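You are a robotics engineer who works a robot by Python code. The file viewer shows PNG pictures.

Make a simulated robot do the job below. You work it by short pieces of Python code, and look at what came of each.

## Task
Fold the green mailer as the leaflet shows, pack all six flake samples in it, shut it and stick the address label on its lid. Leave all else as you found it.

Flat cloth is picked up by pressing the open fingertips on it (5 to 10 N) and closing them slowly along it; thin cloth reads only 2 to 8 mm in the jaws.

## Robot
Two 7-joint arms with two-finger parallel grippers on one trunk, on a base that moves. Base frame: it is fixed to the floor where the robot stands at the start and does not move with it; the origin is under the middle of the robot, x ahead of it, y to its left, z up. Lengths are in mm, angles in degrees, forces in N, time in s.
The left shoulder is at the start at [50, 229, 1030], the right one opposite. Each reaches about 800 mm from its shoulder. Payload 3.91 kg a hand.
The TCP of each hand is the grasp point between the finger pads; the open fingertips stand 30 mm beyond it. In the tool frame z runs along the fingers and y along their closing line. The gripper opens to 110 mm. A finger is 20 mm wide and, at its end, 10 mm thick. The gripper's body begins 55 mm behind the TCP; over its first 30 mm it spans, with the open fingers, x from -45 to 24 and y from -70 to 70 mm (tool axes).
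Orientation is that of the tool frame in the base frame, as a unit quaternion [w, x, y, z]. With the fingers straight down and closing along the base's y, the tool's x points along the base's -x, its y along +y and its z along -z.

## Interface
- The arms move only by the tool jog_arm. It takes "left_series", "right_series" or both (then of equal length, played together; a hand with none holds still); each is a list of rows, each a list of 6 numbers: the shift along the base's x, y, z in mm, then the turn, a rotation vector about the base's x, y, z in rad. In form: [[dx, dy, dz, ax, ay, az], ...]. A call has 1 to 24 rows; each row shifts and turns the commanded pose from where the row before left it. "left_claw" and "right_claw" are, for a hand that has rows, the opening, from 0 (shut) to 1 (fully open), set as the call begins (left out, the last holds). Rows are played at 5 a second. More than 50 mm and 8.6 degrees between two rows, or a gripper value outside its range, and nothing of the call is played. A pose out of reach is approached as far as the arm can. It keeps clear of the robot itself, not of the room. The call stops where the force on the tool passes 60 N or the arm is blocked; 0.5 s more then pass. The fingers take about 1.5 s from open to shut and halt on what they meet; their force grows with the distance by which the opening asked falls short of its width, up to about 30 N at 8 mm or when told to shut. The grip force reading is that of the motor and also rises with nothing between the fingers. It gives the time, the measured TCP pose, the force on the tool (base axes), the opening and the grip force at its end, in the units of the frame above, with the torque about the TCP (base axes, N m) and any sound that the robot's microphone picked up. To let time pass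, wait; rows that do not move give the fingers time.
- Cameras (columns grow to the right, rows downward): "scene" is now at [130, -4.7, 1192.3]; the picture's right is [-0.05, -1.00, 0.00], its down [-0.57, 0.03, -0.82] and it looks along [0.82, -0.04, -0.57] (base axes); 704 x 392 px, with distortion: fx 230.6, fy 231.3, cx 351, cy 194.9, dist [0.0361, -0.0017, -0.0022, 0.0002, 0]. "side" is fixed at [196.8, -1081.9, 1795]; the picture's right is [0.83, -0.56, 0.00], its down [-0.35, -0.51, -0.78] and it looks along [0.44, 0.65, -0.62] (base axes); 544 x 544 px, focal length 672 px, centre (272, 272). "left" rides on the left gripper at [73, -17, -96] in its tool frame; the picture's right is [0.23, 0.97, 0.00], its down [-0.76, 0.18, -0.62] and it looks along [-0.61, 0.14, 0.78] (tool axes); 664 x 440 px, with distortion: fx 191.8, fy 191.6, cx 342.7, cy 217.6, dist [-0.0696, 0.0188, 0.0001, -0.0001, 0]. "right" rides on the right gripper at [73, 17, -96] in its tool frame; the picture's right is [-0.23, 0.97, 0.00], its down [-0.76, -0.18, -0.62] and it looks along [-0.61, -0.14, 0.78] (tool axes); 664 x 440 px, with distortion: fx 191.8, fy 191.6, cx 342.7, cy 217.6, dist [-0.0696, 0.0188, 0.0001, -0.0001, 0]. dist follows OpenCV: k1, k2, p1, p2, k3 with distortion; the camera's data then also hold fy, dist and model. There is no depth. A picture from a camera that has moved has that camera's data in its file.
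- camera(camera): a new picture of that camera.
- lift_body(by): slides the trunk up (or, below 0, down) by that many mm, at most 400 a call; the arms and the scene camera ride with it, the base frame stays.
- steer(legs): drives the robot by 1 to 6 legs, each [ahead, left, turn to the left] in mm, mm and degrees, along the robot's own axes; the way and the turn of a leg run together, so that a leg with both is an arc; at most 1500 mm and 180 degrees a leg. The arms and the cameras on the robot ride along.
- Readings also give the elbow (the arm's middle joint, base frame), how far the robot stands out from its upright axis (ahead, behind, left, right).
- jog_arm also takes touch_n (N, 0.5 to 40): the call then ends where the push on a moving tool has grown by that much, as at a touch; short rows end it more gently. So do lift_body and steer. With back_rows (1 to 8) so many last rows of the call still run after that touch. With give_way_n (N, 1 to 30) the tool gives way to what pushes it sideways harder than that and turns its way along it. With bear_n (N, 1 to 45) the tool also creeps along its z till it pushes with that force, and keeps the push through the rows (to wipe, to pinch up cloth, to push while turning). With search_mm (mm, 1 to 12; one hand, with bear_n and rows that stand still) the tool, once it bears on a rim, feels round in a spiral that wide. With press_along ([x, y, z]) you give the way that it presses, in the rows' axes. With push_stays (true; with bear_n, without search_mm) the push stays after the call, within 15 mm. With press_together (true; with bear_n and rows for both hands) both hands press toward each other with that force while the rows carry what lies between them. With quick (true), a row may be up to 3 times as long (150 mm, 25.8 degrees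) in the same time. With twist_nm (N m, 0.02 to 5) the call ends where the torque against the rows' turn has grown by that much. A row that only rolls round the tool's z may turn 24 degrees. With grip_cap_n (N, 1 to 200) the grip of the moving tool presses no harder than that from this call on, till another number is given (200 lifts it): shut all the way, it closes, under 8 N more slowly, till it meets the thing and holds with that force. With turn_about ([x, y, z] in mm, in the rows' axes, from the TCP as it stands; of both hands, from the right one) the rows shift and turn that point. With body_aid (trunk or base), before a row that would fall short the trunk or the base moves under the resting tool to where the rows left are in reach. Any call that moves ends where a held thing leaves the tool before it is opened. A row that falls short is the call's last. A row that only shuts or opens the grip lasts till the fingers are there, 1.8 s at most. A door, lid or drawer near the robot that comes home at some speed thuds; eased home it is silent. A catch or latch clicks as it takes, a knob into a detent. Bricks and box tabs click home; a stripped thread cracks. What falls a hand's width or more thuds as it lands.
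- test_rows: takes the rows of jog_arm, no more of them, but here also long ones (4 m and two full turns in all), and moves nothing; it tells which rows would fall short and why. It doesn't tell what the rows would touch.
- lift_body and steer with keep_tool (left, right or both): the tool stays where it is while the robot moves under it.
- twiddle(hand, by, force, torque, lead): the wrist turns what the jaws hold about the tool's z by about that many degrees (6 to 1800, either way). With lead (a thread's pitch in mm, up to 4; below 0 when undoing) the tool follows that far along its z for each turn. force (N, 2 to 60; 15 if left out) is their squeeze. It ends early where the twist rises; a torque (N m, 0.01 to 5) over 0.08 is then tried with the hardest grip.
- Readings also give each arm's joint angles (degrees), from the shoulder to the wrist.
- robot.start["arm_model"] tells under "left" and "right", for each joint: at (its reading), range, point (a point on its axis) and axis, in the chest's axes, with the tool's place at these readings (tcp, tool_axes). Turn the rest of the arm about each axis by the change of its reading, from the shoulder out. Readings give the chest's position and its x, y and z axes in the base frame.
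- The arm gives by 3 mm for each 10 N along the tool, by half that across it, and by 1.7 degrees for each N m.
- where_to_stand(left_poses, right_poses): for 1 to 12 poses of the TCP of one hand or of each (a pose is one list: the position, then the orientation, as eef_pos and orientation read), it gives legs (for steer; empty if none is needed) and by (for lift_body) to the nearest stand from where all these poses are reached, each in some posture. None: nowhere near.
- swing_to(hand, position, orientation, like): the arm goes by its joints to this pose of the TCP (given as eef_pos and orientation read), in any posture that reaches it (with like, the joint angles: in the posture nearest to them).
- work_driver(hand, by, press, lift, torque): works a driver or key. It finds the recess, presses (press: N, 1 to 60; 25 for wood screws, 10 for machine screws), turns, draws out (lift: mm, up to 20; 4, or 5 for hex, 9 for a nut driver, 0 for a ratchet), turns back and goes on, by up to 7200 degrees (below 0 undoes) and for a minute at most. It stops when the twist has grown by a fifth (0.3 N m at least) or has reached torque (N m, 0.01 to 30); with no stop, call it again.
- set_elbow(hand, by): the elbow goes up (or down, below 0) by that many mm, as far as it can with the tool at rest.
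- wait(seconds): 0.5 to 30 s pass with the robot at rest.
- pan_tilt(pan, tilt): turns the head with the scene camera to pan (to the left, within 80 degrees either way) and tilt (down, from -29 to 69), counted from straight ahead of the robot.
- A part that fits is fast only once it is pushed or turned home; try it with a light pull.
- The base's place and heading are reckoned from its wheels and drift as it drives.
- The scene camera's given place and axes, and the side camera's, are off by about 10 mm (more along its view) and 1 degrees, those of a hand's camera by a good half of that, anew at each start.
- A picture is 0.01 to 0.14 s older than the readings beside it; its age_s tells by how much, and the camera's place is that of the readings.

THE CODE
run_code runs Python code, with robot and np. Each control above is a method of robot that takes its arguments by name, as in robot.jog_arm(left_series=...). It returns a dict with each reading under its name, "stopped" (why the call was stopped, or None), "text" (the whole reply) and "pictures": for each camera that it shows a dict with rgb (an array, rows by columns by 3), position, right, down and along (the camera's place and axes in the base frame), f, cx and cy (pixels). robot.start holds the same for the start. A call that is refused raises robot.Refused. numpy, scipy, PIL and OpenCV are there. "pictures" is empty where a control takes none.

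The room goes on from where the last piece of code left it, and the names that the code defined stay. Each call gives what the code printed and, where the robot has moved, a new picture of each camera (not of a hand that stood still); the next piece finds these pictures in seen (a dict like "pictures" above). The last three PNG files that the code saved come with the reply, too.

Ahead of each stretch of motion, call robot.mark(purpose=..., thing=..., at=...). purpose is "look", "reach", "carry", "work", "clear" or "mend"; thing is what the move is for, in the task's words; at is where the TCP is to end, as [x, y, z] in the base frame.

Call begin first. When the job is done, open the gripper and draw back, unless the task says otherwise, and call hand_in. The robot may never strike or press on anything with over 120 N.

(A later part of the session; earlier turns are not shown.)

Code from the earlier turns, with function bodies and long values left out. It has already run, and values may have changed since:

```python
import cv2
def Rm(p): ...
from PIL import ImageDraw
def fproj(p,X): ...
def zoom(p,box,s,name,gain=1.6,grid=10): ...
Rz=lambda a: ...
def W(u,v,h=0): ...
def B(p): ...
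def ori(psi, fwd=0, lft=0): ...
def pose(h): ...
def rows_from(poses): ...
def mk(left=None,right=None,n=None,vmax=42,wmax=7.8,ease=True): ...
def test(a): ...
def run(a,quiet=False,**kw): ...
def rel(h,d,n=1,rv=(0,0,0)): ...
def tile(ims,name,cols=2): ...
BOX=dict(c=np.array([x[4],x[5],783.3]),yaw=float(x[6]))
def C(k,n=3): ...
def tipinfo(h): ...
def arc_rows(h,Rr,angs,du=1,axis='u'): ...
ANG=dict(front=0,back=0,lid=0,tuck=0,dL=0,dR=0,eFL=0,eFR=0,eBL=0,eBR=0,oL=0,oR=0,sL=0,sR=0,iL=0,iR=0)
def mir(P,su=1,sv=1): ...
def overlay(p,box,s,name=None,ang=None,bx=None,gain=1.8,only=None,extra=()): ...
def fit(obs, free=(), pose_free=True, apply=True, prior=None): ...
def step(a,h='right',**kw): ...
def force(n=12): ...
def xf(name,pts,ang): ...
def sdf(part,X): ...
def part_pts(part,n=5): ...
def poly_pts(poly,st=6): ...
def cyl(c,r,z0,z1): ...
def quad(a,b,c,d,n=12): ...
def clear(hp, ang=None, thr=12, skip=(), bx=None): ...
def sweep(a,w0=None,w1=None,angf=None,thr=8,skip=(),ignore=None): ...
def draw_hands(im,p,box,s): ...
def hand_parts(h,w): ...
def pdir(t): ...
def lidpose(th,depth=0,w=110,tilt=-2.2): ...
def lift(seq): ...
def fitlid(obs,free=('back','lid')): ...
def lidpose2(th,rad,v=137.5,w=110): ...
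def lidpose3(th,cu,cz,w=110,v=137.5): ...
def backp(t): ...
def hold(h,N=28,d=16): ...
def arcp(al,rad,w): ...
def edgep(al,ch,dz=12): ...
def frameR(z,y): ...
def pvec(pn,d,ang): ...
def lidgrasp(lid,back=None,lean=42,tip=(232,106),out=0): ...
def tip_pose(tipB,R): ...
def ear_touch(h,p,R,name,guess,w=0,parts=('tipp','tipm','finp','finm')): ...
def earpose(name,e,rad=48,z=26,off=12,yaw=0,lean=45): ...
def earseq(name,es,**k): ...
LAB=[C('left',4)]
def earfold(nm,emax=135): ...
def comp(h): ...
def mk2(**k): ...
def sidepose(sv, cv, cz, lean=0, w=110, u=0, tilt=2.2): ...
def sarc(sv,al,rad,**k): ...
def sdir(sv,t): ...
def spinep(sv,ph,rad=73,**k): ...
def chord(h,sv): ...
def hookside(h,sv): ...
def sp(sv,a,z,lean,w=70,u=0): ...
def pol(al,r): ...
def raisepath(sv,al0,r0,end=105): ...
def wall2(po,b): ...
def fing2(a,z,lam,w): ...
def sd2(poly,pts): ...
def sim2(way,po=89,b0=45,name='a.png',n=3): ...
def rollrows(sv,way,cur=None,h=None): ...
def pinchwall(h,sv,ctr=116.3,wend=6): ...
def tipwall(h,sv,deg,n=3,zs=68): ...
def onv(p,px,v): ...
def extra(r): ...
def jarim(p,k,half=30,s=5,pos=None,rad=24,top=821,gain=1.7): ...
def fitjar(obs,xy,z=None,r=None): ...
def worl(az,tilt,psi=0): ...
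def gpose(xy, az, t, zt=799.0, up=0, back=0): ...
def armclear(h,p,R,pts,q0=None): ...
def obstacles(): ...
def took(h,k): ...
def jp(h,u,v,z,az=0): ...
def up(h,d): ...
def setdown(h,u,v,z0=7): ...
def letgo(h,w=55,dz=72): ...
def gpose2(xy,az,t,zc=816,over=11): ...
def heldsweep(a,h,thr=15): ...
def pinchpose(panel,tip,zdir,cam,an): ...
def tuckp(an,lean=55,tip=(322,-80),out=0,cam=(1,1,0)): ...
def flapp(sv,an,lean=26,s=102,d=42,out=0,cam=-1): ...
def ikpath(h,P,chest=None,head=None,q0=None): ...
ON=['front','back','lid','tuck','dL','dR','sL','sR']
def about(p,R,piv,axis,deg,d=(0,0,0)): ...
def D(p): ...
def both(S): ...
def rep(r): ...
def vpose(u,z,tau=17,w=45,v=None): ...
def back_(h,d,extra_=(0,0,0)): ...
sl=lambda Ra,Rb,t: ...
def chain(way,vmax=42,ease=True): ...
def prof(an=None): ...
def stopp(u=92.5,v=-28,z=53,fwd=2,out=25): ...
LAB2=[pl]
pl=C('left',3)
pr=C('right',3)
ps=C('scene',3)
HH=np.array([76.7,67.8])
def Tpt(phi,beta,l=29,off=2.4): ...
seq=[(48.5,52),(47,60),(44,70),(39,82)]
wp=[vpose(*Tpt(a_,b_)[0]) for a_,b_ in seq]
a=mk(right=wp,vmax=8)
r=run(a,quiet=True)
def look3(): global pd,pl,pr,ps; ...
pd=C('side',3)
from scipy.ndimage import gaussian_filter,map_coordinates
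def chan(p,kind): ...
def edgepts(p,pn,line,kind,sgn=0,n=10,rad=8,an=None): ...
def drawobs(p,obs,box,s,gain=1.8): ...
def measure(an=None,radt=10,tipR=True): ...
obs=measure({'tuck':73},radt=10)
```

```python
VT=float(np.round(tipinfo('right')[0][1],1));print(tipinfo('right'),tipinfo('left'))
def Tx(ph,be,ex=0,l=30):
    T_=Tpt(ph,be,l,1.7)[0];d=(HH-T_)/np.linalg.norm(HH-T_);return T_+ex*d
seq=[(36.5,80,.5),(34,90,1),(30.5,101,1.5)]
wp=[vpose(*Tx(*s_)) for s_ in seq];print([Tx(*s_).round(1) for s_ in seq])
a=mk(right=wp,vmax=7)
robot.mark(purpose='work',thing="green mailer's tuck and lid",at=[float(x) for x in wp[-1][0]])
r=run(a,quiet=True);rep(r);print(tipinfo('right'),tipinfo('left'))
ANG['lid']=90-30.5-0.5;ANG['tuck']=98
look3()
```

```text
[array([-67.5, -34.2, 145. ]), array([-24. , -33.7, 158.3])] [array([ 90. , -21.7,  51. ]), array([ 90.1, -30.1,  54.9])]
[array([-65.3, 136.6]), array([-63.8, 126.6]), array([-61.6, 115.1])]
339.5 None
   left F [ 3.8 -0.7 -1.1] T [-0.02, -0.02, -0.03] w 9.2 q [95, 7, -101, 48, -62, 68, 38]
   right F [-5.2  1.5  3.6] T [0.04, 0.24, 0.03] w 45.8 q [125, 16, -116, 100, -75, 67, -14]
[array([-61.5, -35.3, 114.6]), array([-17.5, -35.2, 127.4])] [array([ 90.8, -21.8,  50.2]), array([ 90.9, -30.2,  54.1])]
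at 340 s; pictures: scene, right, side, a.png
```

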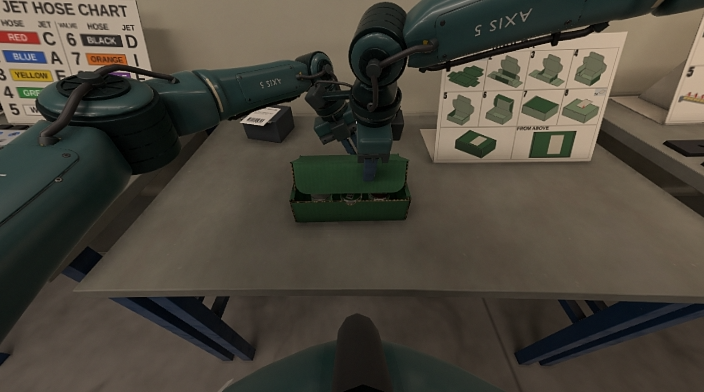

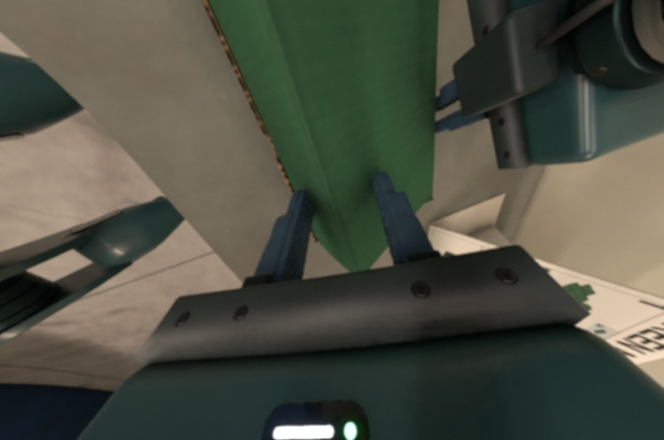

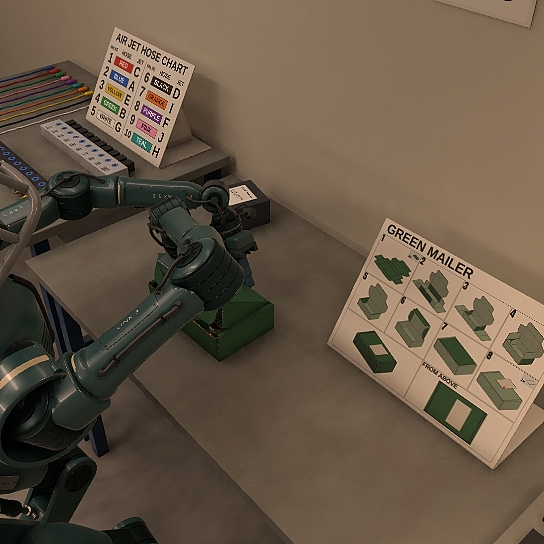

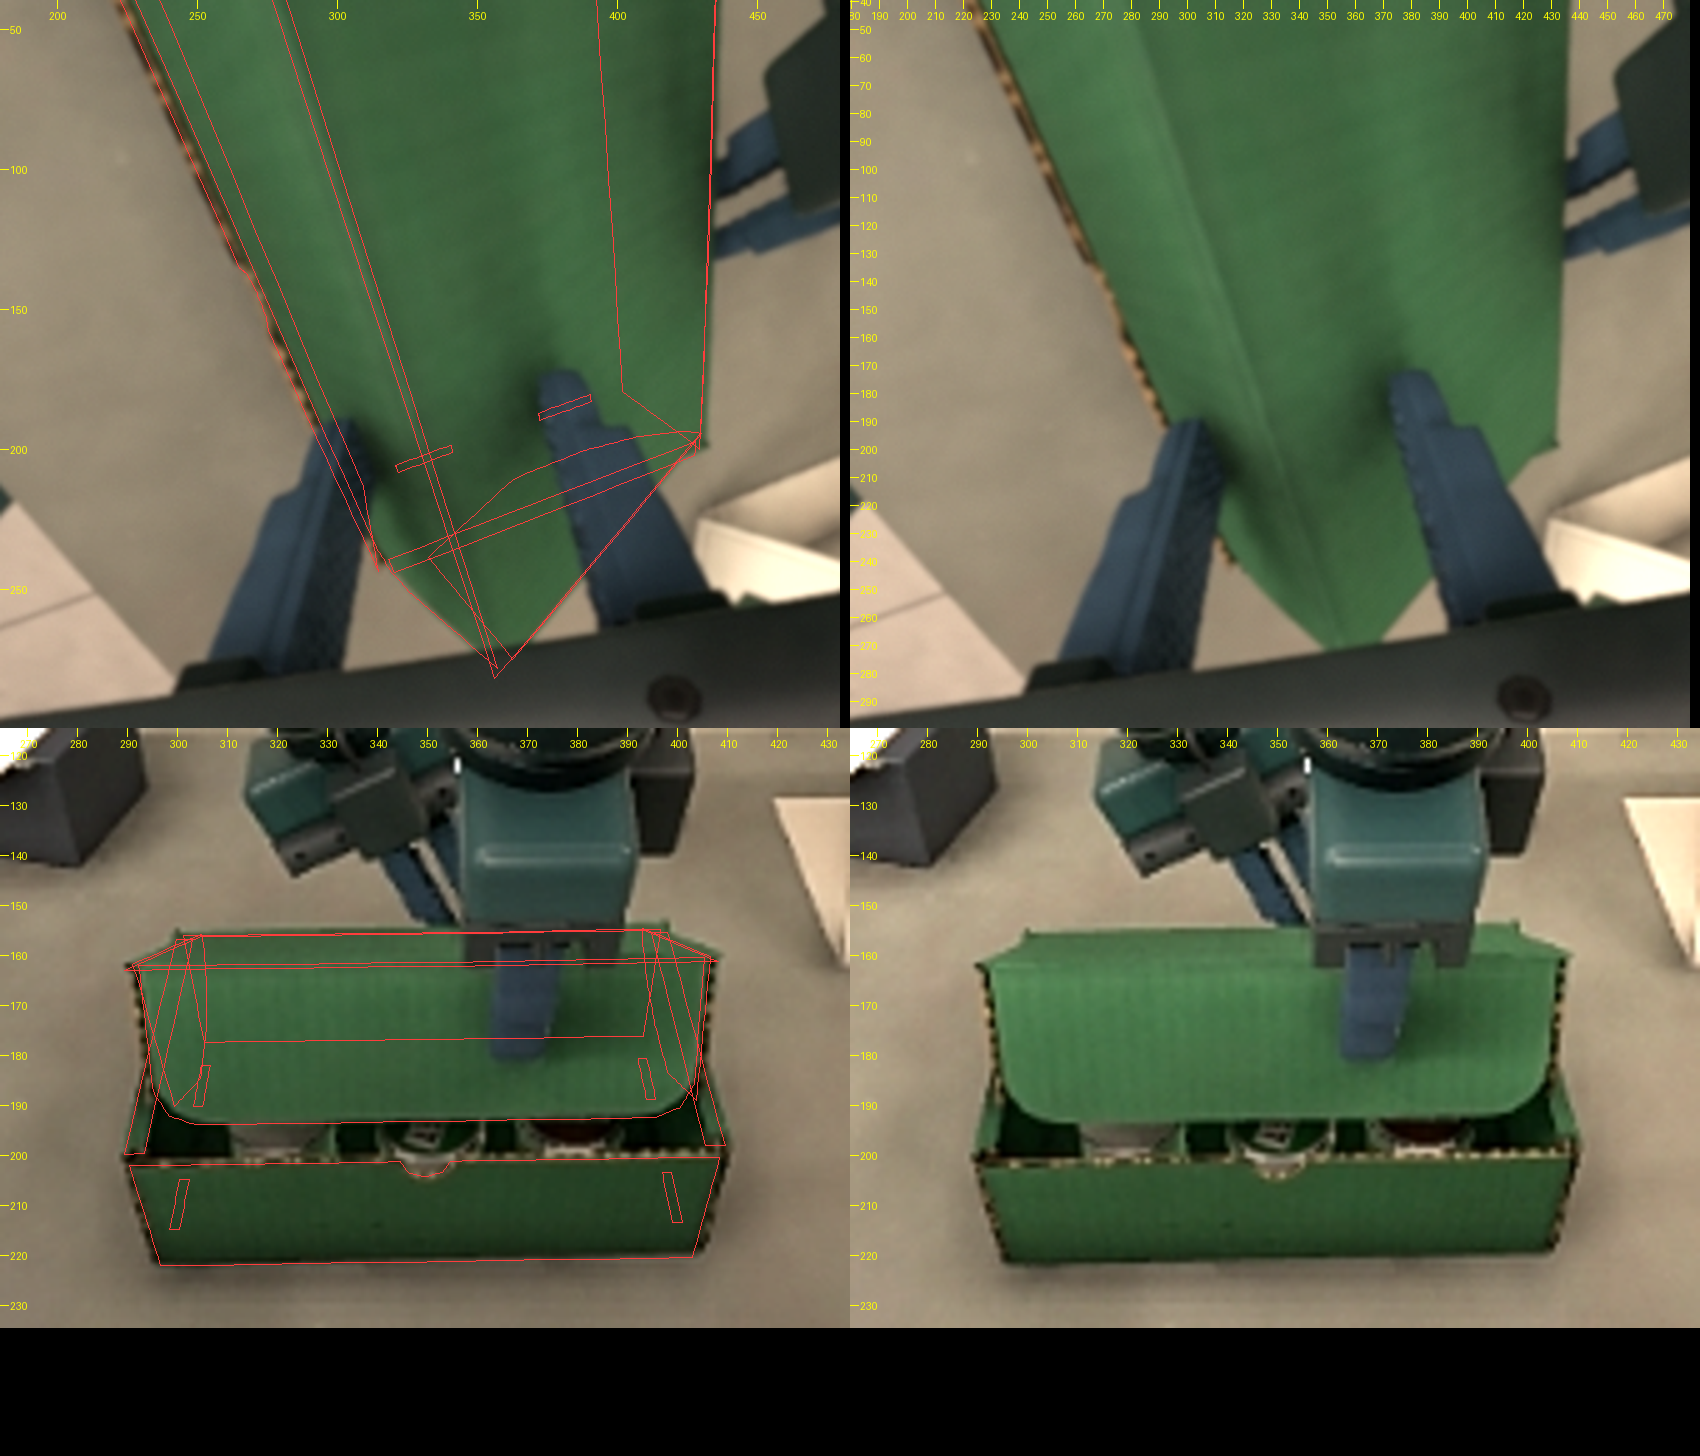

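```python
obs=measure(tipR=False)
obs+=edgepts(pr,'tuck',((358.5,85,-2.6),(358.5,15,-2.6)),'gr',rad=4,n=7)
fit(obs,('lid','tuck'))
P_,tp=prof();print(P_,tp,'phi',90-ANG['lid']-0.5,'tip radius',np.linalg.norm(tp-HH),'cam',B(pr['position']))
print(tipinfo('right'),xf('front',[(-145.2,50,0),(-145.2,50,-2.6)],ANG))
tile([drawobs(pr,obs,np.array([180,0,340,160]),5.5,1.4),zoom(pr,[180,0,340,160],5.5,None,1.6)],'a.png')
```

```text
shift [0.4 0.8] dyaw 0.43 {'lid': 59.2, 'tuck': 99.3} res [ 0.4 -0.1  2.8  0.3 -3.6 -0.2  5.9  1.2  1.3  1.3 -0.5 -0.5 -0.4 -0.4
 -0.8 -0.5 -0.5 -0.2 -0.4 -1.6 -1.5 -1.7 -1.6 -1.7 -1.6 -1.7  0.1 -0.7
 -0.1 -0.6 -0.4 -0.  -0.1  0.3  0.2  0.   0.   0.1  0.1]
[[ 76.7  67.8]
 [-51.7 142.7]] [-74.5  83.4] phi 30.263010888111538 tip radius 151.96524588983792 cam [-59.3  35.6 240.7]
[array([-62.1, -35.7, 114.6]), array([-18.2, -35.9, 127.4])] [[-79.7  50.   66.7]
 [-82.3  50.   66.5]]
at 340 s; pictures: a.png
```

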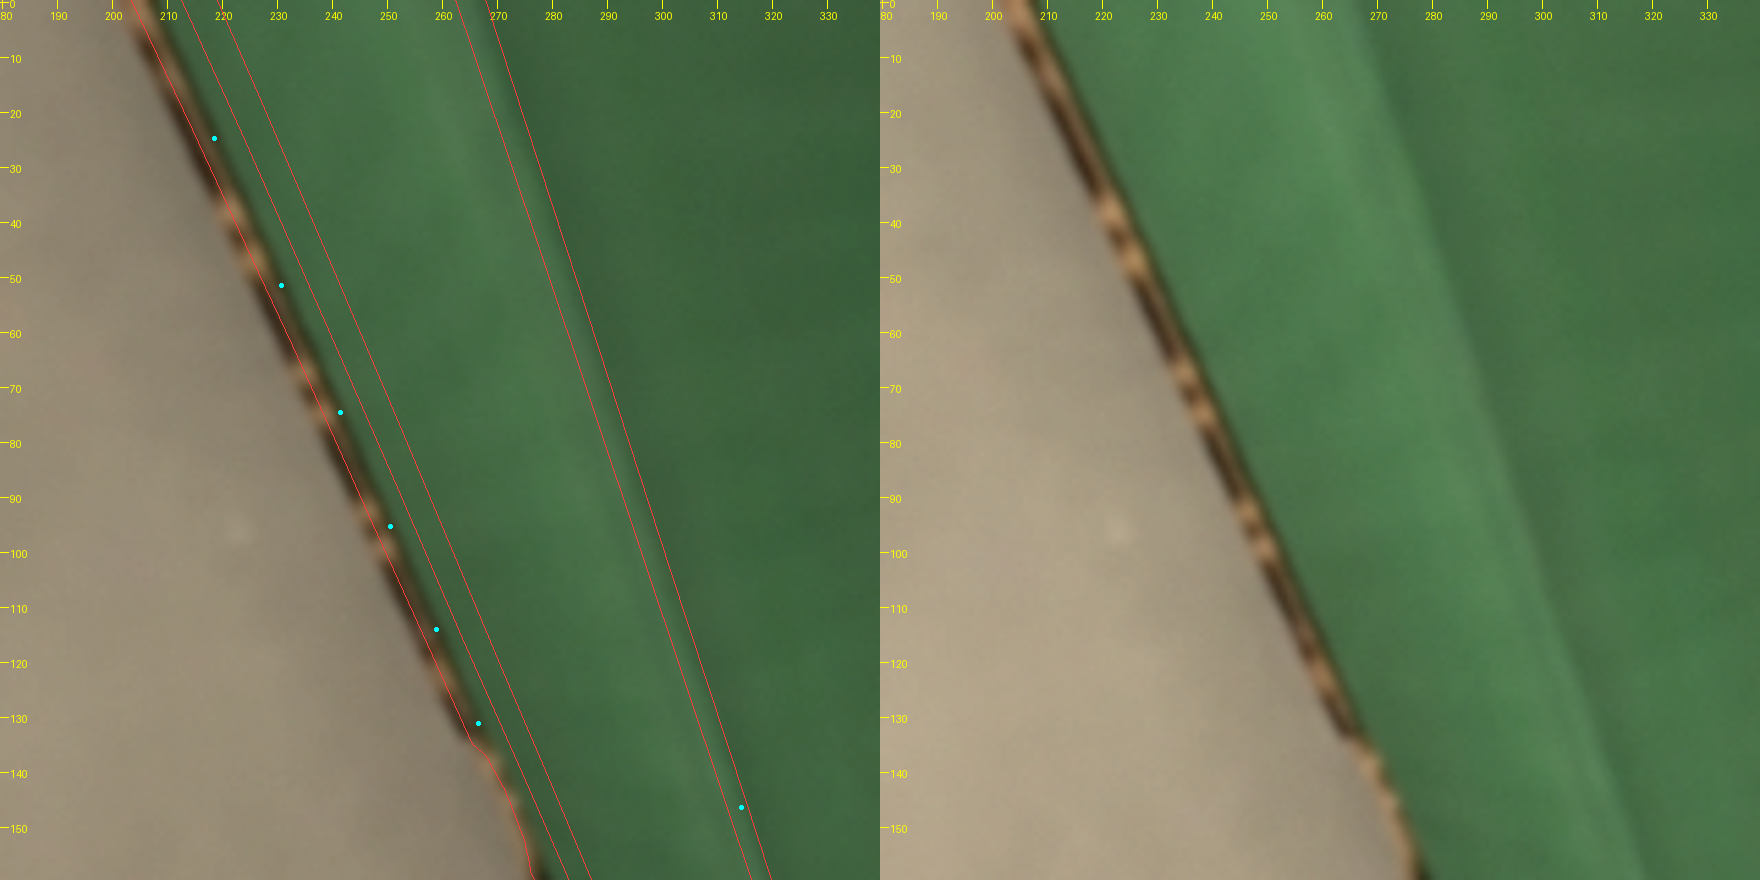

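```python
Tn=tipinfo('right')[0];VT=float(Tn[1]);d0=Tn[[0,2]]-HH;rho=np.linalg.norm(d0);a0=np.degrees(np.arctan2(d0[1],-d0[0]));print(rho,a0)
def Tpol(rr,aa): return HH+rr*np.array([-np.cos(np.radians(aa)),np.sin(np.radians(aa))])
seq=[(rho-2.6,a0-2,17.5),(rho-3,a0-7,21.5),(rho-3,a0-13,27)]
wp=[vpose(*Tpol(r_,a_),tau=t_,w=45.8) for r_,a_,t_ in seq];print([Tpol(r_,a_).round(1) for r_,a_,t_ in seq])
a=mk(right=wp,vmax=8);test(a)
robot.mark(purpose='work',thing="green mailer's tuck and lid",at=[float(x) for x in wp[-1][0]])
r=run(a,quiet=True,touch_n=7);rep(r);print(tipinfo('right'),tipinfo('left'))
ANG['lid']=90-17.3-0.5;ANG['tuck']=103
look3()
```

```text
146.5190093178778 18.624615182980875
[array([-61.2, 109. ]), array([-63.9,  96.7]), array([-66.1,  81.9])]
6 rows: every row is in reach
341.4 None
   left F [ 5.8  1.2 -0.8] T [0.05, -0.09, 0.0] w 9.5 q [95, 7, -102, 48, -61, 68, 37]
   right F [-4.9 -0.4  2.3] T [0.01, 0.19, 0.06] w 45.7 q [127, 14, -123, 110, -91, 58, 3]
[array([-67.9, -34.6,  80.1]), array([-27.2, -34.4, 100.9])] [array([ 92.1, -22.4,  52.1]), array([ 92.1, -31. ,  56. ])]
at 341 s; pictures: scene, right, side, a.png
```

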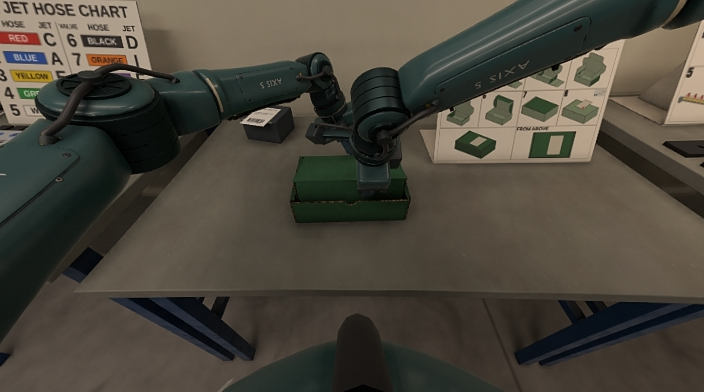

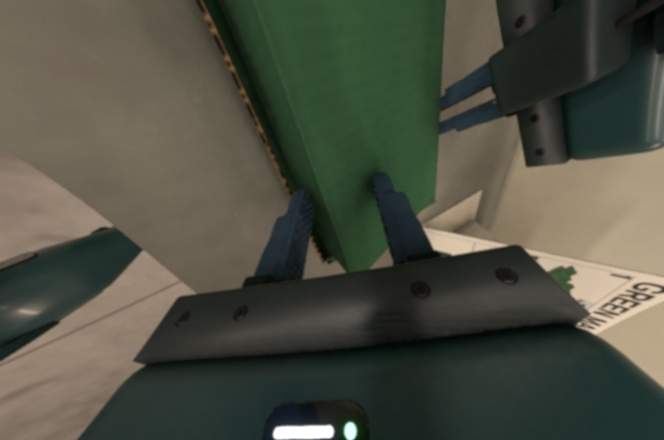

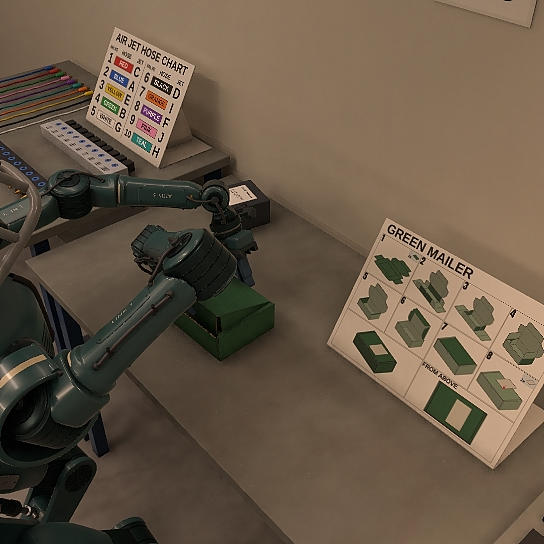

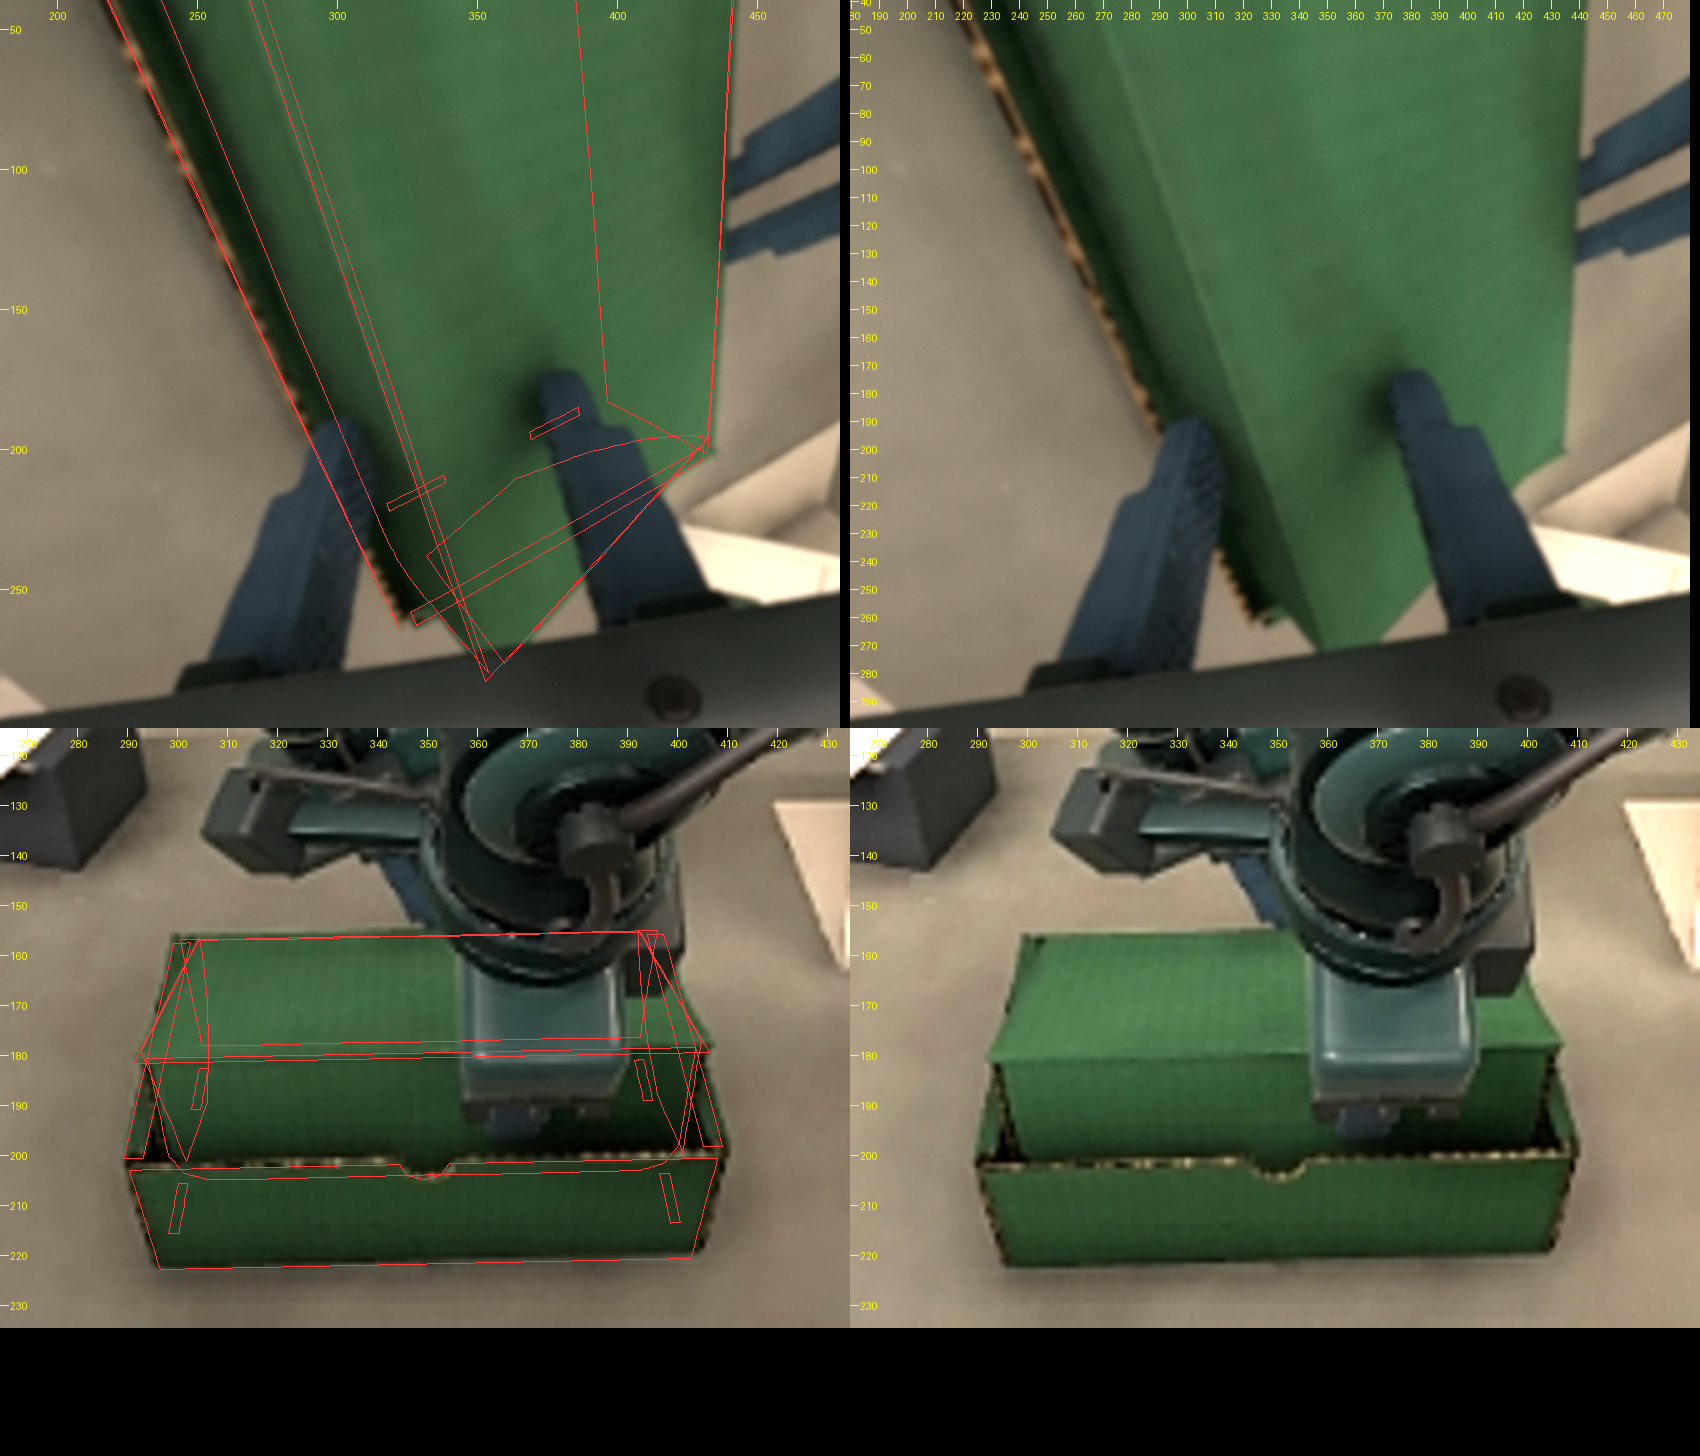

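```python
Ln=tipinfo('right')[1];VT=float(Ln[1]);dL_=Ln[[0,2]]-HH;rL=np.linalg.norm(dL_);aL=np.degrees(np.arctan2(dL_[1],-dL_[0]));print(rL,aL)
def lpose(u,z,tau,w,v=None):
    R=ori(-90,tau);return W(u,VT if v is None else v,z)-R.apply([0,w/2,30]),R
ps1=[pose('right'),lpose(*Tpol(rL,aL-.3),19.5,58),lpose(*Tpol(rL,aL-.8),12,64),lpose(*Tpol(rL,aL-2.5),6,64)]
for an_ in(aL-5,aL-7.5,aL-10,aL-12.5,aL-14.5,1.5,0,-1.0): ps1.append(lpose(*Tpol(rL,an_),5,64))
a={'right_series':rows_from(ps1)};print(np.round(a['right_series'],2));test(a)
a1={'right_series':a['right_series'][:3]};a2={'right_series':a['right_series'][3:]}
robot.mark(purpose='work',thing="green mailer's lid",at=[float(x) for x in ps1[-1][0]])
r=run(a1,quiet=True,right_claw=64/110);rep(r);print(tipinfo('right'))
if not r['stopped']:
    r=run(a2,quiet=True,touch_n=10);rep(r);print(tipinfo('right'),tipinfo('left'))
ANG['lid']=90;ANG['tuck']=90;ANG['dL']=90;ANG['dR']=90
look3()
```

```text
109.02120277305148 17.658103179734454
[[-3.5 -0.6  1.7 -0.   0.1 -0. ]
 [-0.5 -0.1  3.2 -0.   0.1  0. ]
 [ 1.7  0.3  0.7 -0.   0.1  0. ]
 [-0.7 -0.1 -4.  -0.   0.   0. ]
 [-0.9 -0.1 -4.7  0.   0.   0. ]
 [-0.7 -0.1 -4.7  0.   0.   0. ]
 [-0.5 -0.1 -4.7  0.   0.   0. ]
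 [-0.3 -0.  -3.8  0.   0.   0. ]
 [-0.1 -0.  -3.1  0.   0.   0. ]
 [-0.  -0.  -2.9  0.   0.   0. ]
 [ 0.   0.  -1.9  0.   0.   0. ]]
11 rows: every row is in reach
342.3 None
   left F [-0.1  0.6  0.1] T [-0.02, 0.0, 0.02] w 9.1 q [95, 7, -102, 49, -61, 68, 37]
   right F [ 1.  -0.8  2.7] T [-0.01, -0.14, 0.01] w 64.1 q [120, 16, -116, 96, -68, 69, -20]
[array([-86.8, -34. ,  91.9]), array([-23.1, -34.2,  99.3])]
344.3 None
   left F [-0.3 -0.3 -1.5] T [-0.02, -0.03, 0.02] w 9.1 q [95, 7, -102, 48, -61, 68, 37]
   right F [-0.7 -0.7  2.7] T [-0.01, -0.05, 0.02] w 63.6 q [118, 15, -118, 97, -70, 67, -18]
[array([-92. , -35.4,  62.1]), array([-28.7, -35.7,  68.8])] [array([ 89.7, -23.8,  51.9]), array([ 89.7, -32. ,  55.7])]
at 344 s; pictures: scene, right, side, a.png
```

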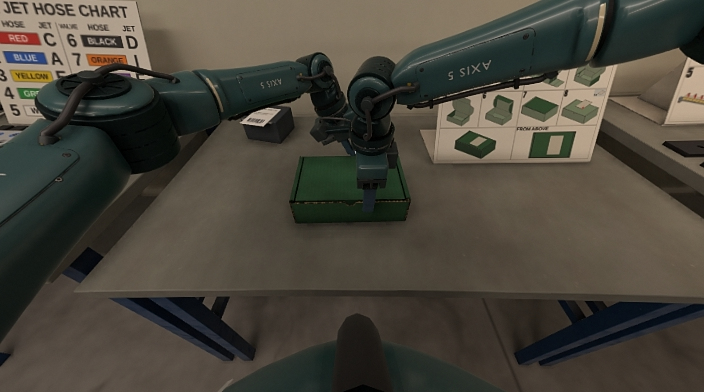

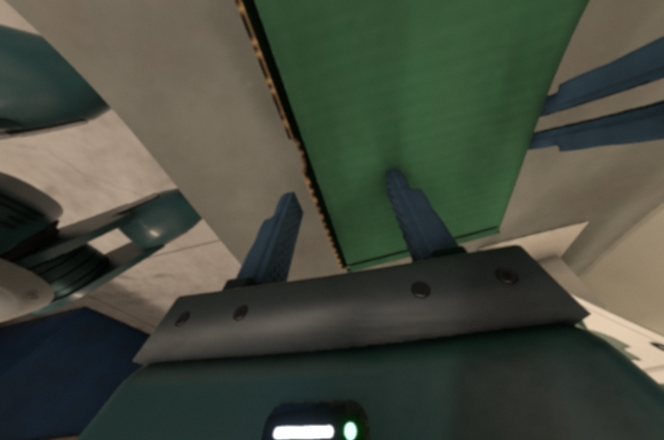

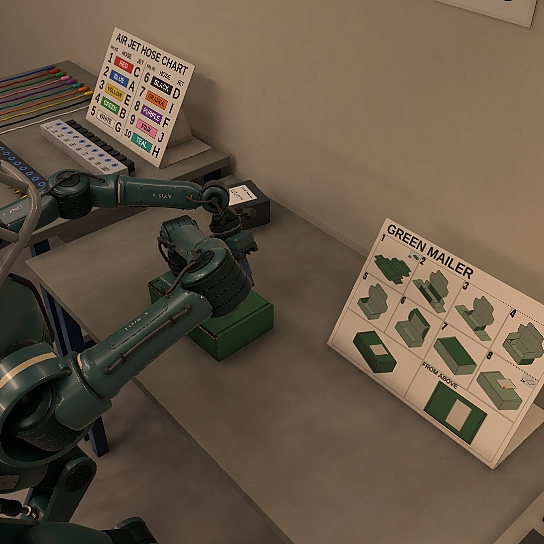

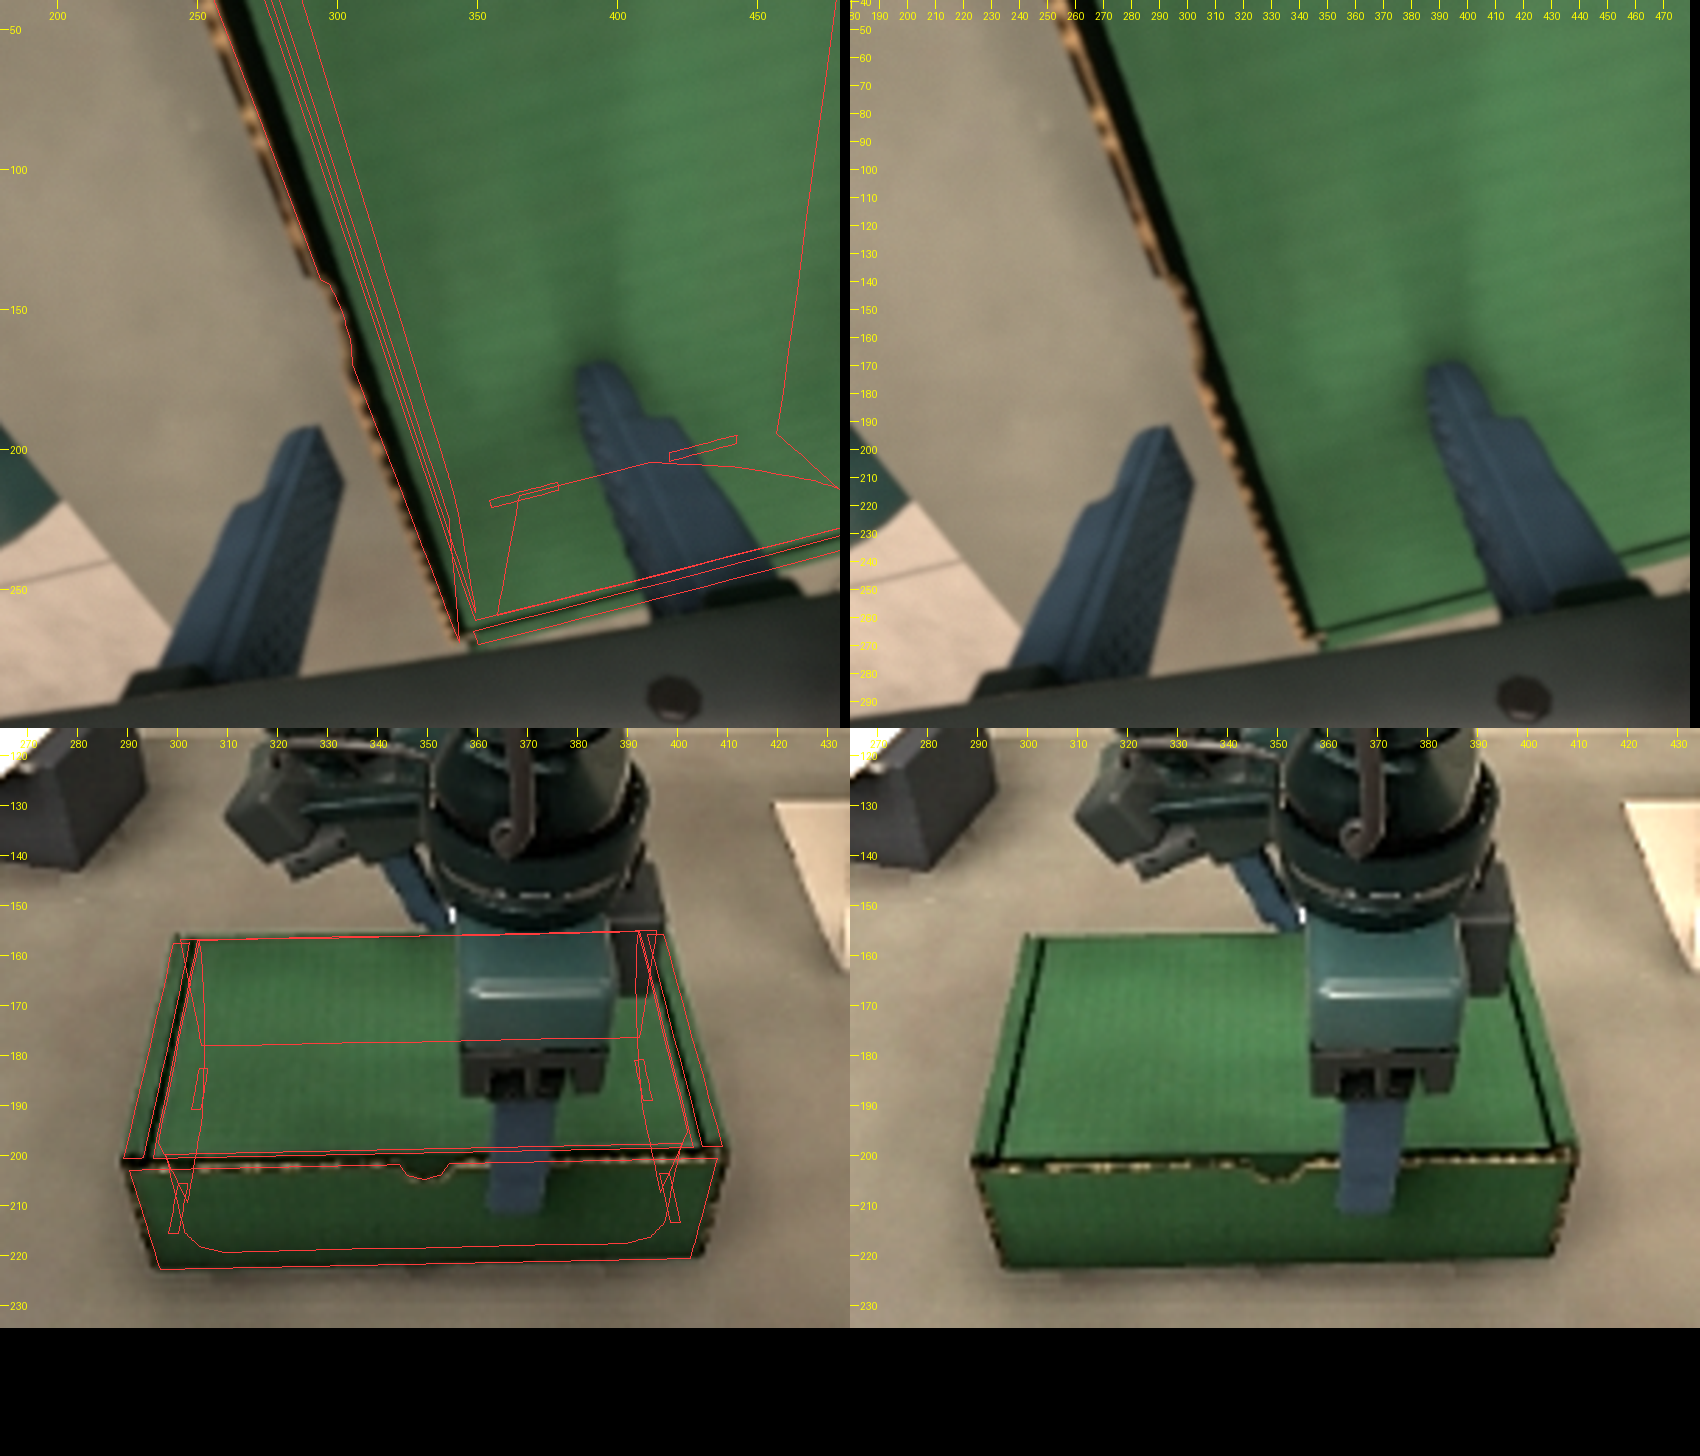

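```python
a=rel('right',(0,0,-6),4)
robot.mark(purpose='work',thing="green mailer's lid",at=[float(x) for x in pose('right')[0]+[0,0,-6]])
r=run(a,quiet=True,touch_n=6);rep(r);print(tipinfo('right'),tipinfo('left'))
ps=C('scene',5);pd=C('side',5);pr=C('right',3)
tile([zoom(ps,[230,90,310,150],11,None,1.5),zoom(pd,[195,170,285,240],10,None,1.5),zoom(LAB2[0],[240,30,340,115],9,None,1.2),zoom(ps,[265,115,435,235],5,None,2.2)],'a.png')
print(len(LAB),[ (p['position'].round(),p['rgb'].shape) for p in LAB])
```

```text
345.9 stopped in row 4 (right hand): the force on the tool changed by as much as was asked; the commanded pose now lies on the row's line, as far along as the tool got
   left F [1.1 0.5 0.5] T [-0.03, 0.0, -0.01] w 9.1 q [95, 7, -102, 48, -61, 68, 37]
   right F [ 0.3 -0.2  0.5] T [0.01, -0.05, -0.02] w 63.8 q [117, 15, -118, 97, -70, 67, -18]
[array([-92.6, -34.6,  58.5]), array([-29.2, -34.9,  65.2])] [array([ 89.5, -23.8,  51.7]), array([ 89.6, -32.1,  55.5])]
2 [(array([ 758.,  150., 1099.]), (440, 664, 3)), (array([750., 158., 978.]), (440, 664, 3))]
at 346 s; pictures: scene, side, a.png
```

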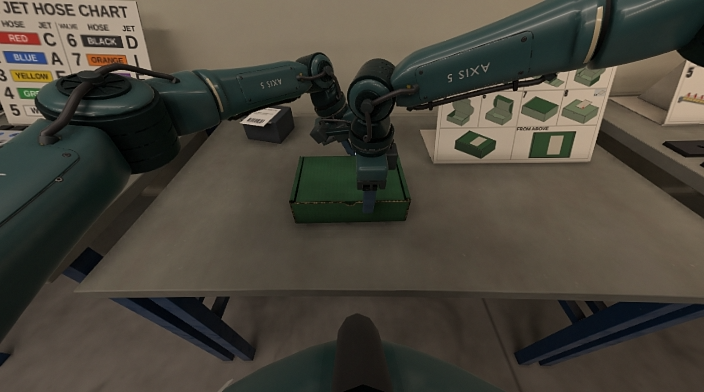

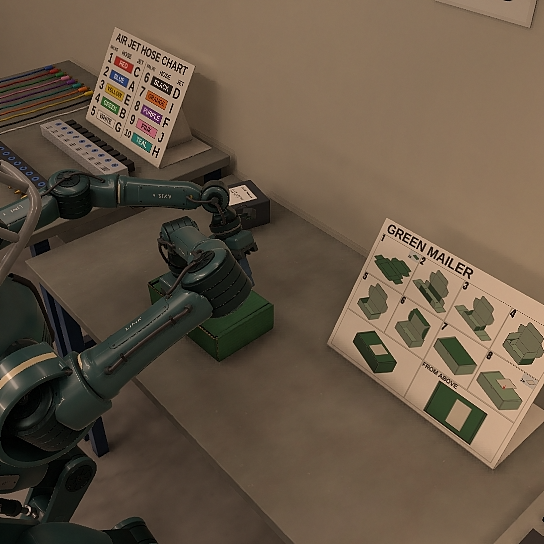

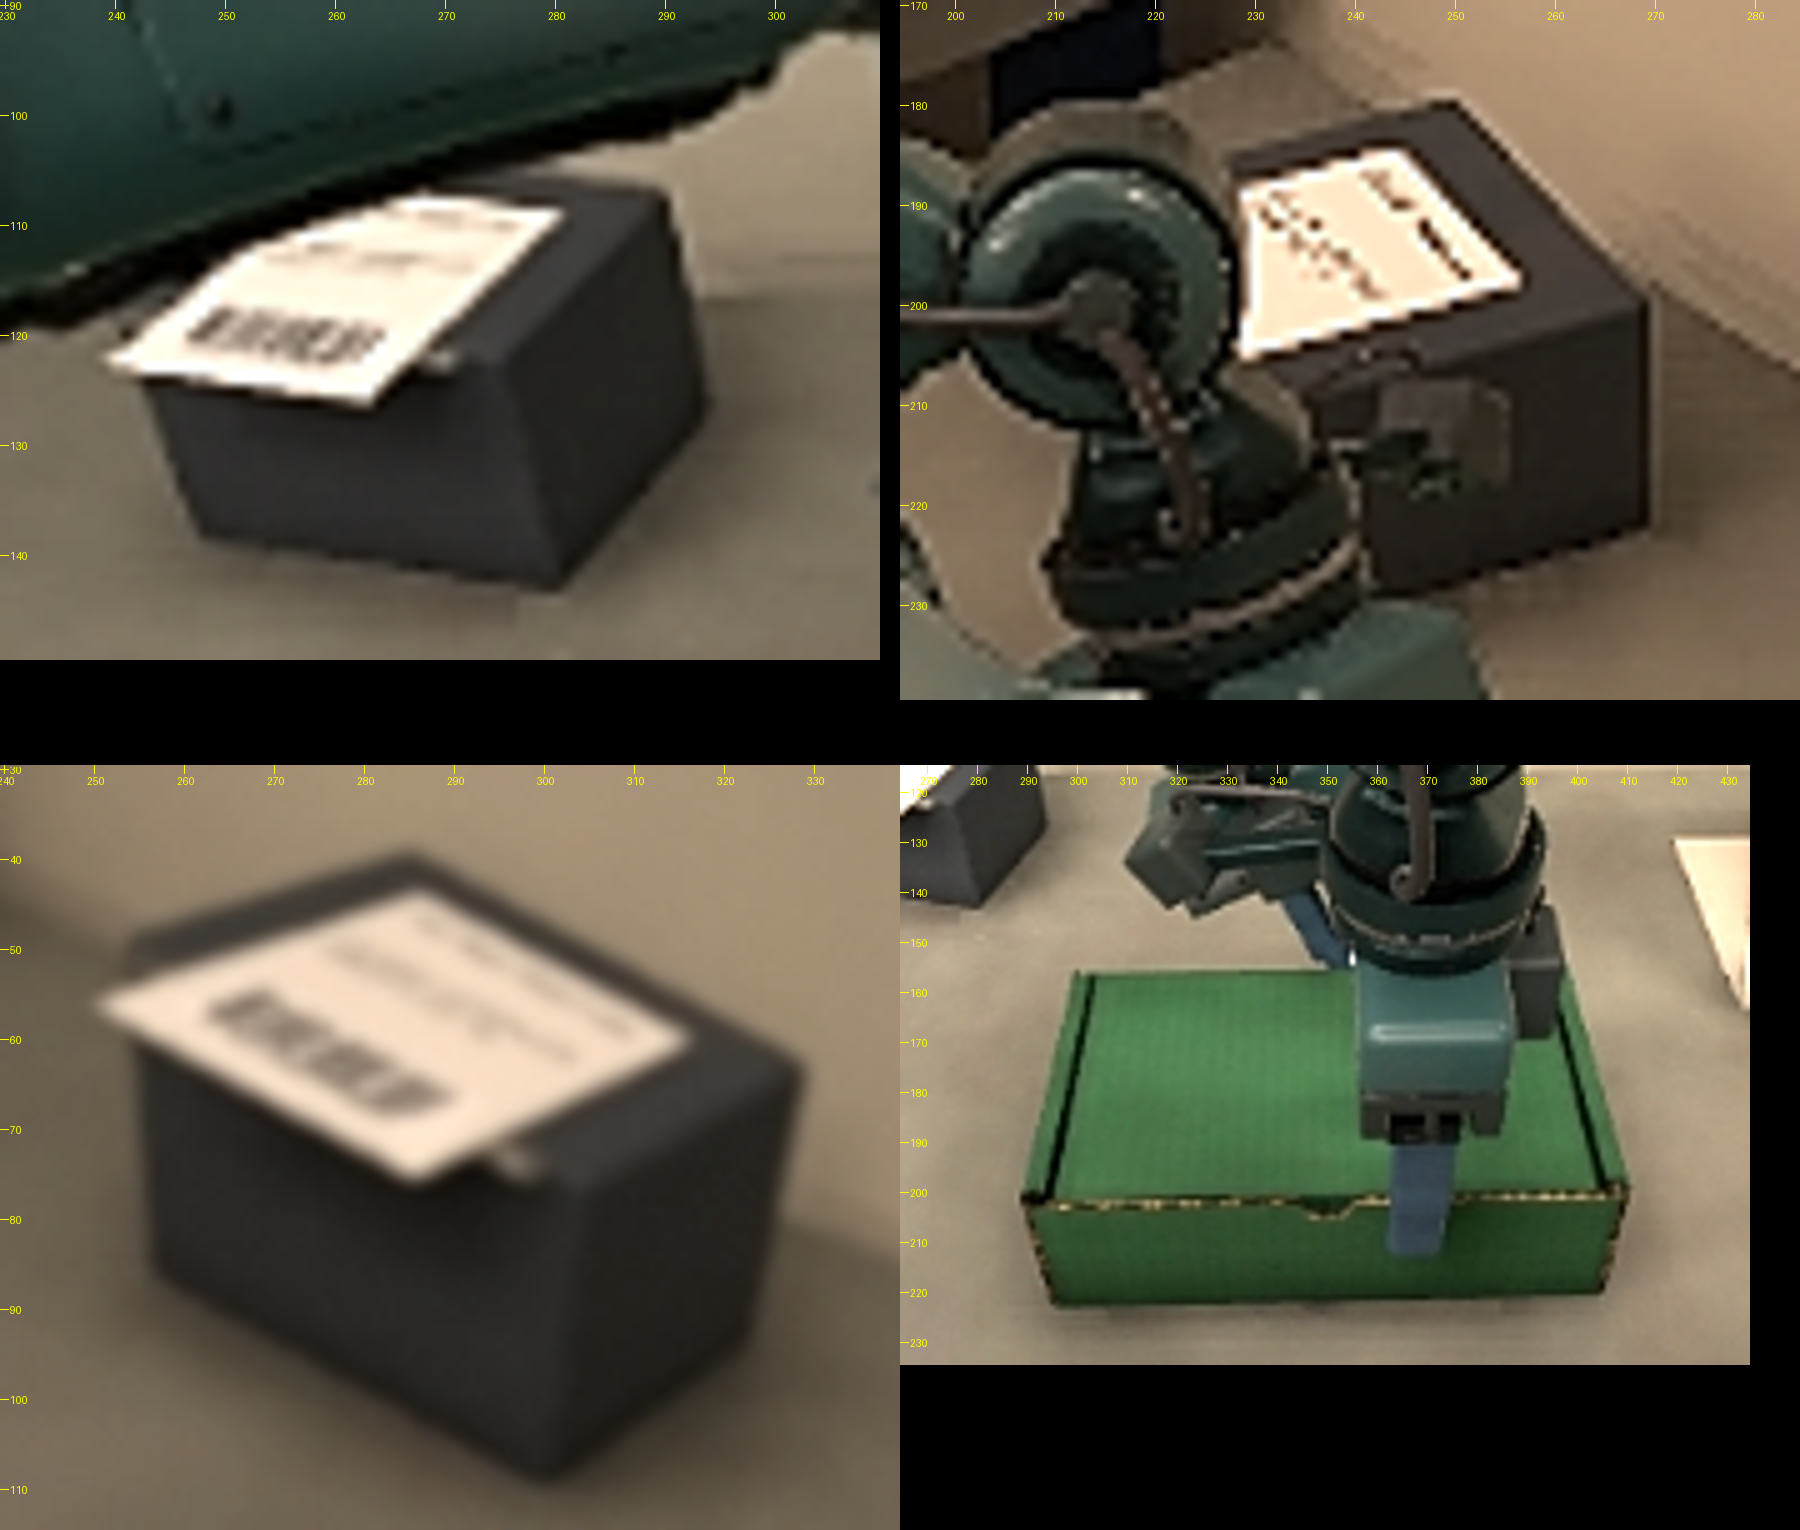

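```python
import os,glob
pics={k:v for k,v in globals().items() if isinstance(v,dict) and 'rgb' in v}
Lc=np.array([900,-520,850.])
for k,p in pics.items():
    c=Rm(p)@(Lc-p['position'])
    if c[2]>0:
        uv=fproj(p,Lc)[0]
        if 0<uv[0]<p['rgb'].shape[1] and 0<uv[1]<p['rgb'].shape[0]: print(k,p['position'].round(),uv.round(),'px/mm',round(p['f']/c[2],2))
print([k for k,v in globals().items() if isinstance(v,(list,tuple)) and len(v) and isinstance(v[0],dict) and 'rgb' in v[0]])
print(glob.glob('*.png'))
pd=C('side',8);ps=C('scene',8)
tile([zoom(pd,[320,210,544,480],4,None,1.6),zoom(ps,[425,25,635,170],5,None,1.5)],'a.png')
```

```text
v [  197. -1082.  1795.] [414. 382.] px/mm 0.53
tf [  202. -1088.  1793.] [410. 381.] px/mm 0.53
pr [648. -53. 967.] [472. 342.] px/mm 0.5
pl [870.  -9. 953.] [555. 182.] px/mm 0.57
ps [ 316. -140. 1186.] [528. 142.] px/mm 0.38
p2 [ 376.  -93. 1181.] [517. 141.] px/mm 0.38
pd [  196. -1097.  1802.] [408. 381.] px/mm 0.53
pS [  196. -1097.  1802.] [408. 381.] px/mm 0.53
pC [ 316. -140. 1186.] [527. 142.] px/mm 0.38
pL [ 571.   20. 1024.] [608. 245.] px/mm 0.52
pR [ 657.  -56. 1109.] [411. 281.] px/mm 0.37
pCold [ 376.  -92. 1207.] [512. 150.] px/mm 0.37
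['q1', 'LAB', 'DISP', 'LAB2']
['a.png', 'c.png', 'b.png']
at 346 s; pictures: none, as the robot has not moved
```

```python
def rectify(p,quad_,size=(900,620)):
    M=cv2.getPerspectiveTransform(np.float32([[0,0],[size[0],0],[size[0],size[1]],[0,size[1]]]),np.float32(quad_))
    return cv2.warpPerspective(p['rgb'].astype(np.uint8),M,size,flags=cv2.INTER_CUBIC|cv2.WARP_INVERSE_MAP)
tile([zoom(pd,[320,210,544,480],4,None,1.6),zoom(ps,[425,25,635,170],5,None,1.5)],'b.png')
```

```text
at 346 s; pictures: none, as the robot has not moved
```

```python
tile([zoom(pd,[320,210,544,480],4,None,1.6),zoom(ps,[425,25,635,170],4.4,None,1.5)],'b.png')
```

```text
at 346 s; pictures: b.png
```

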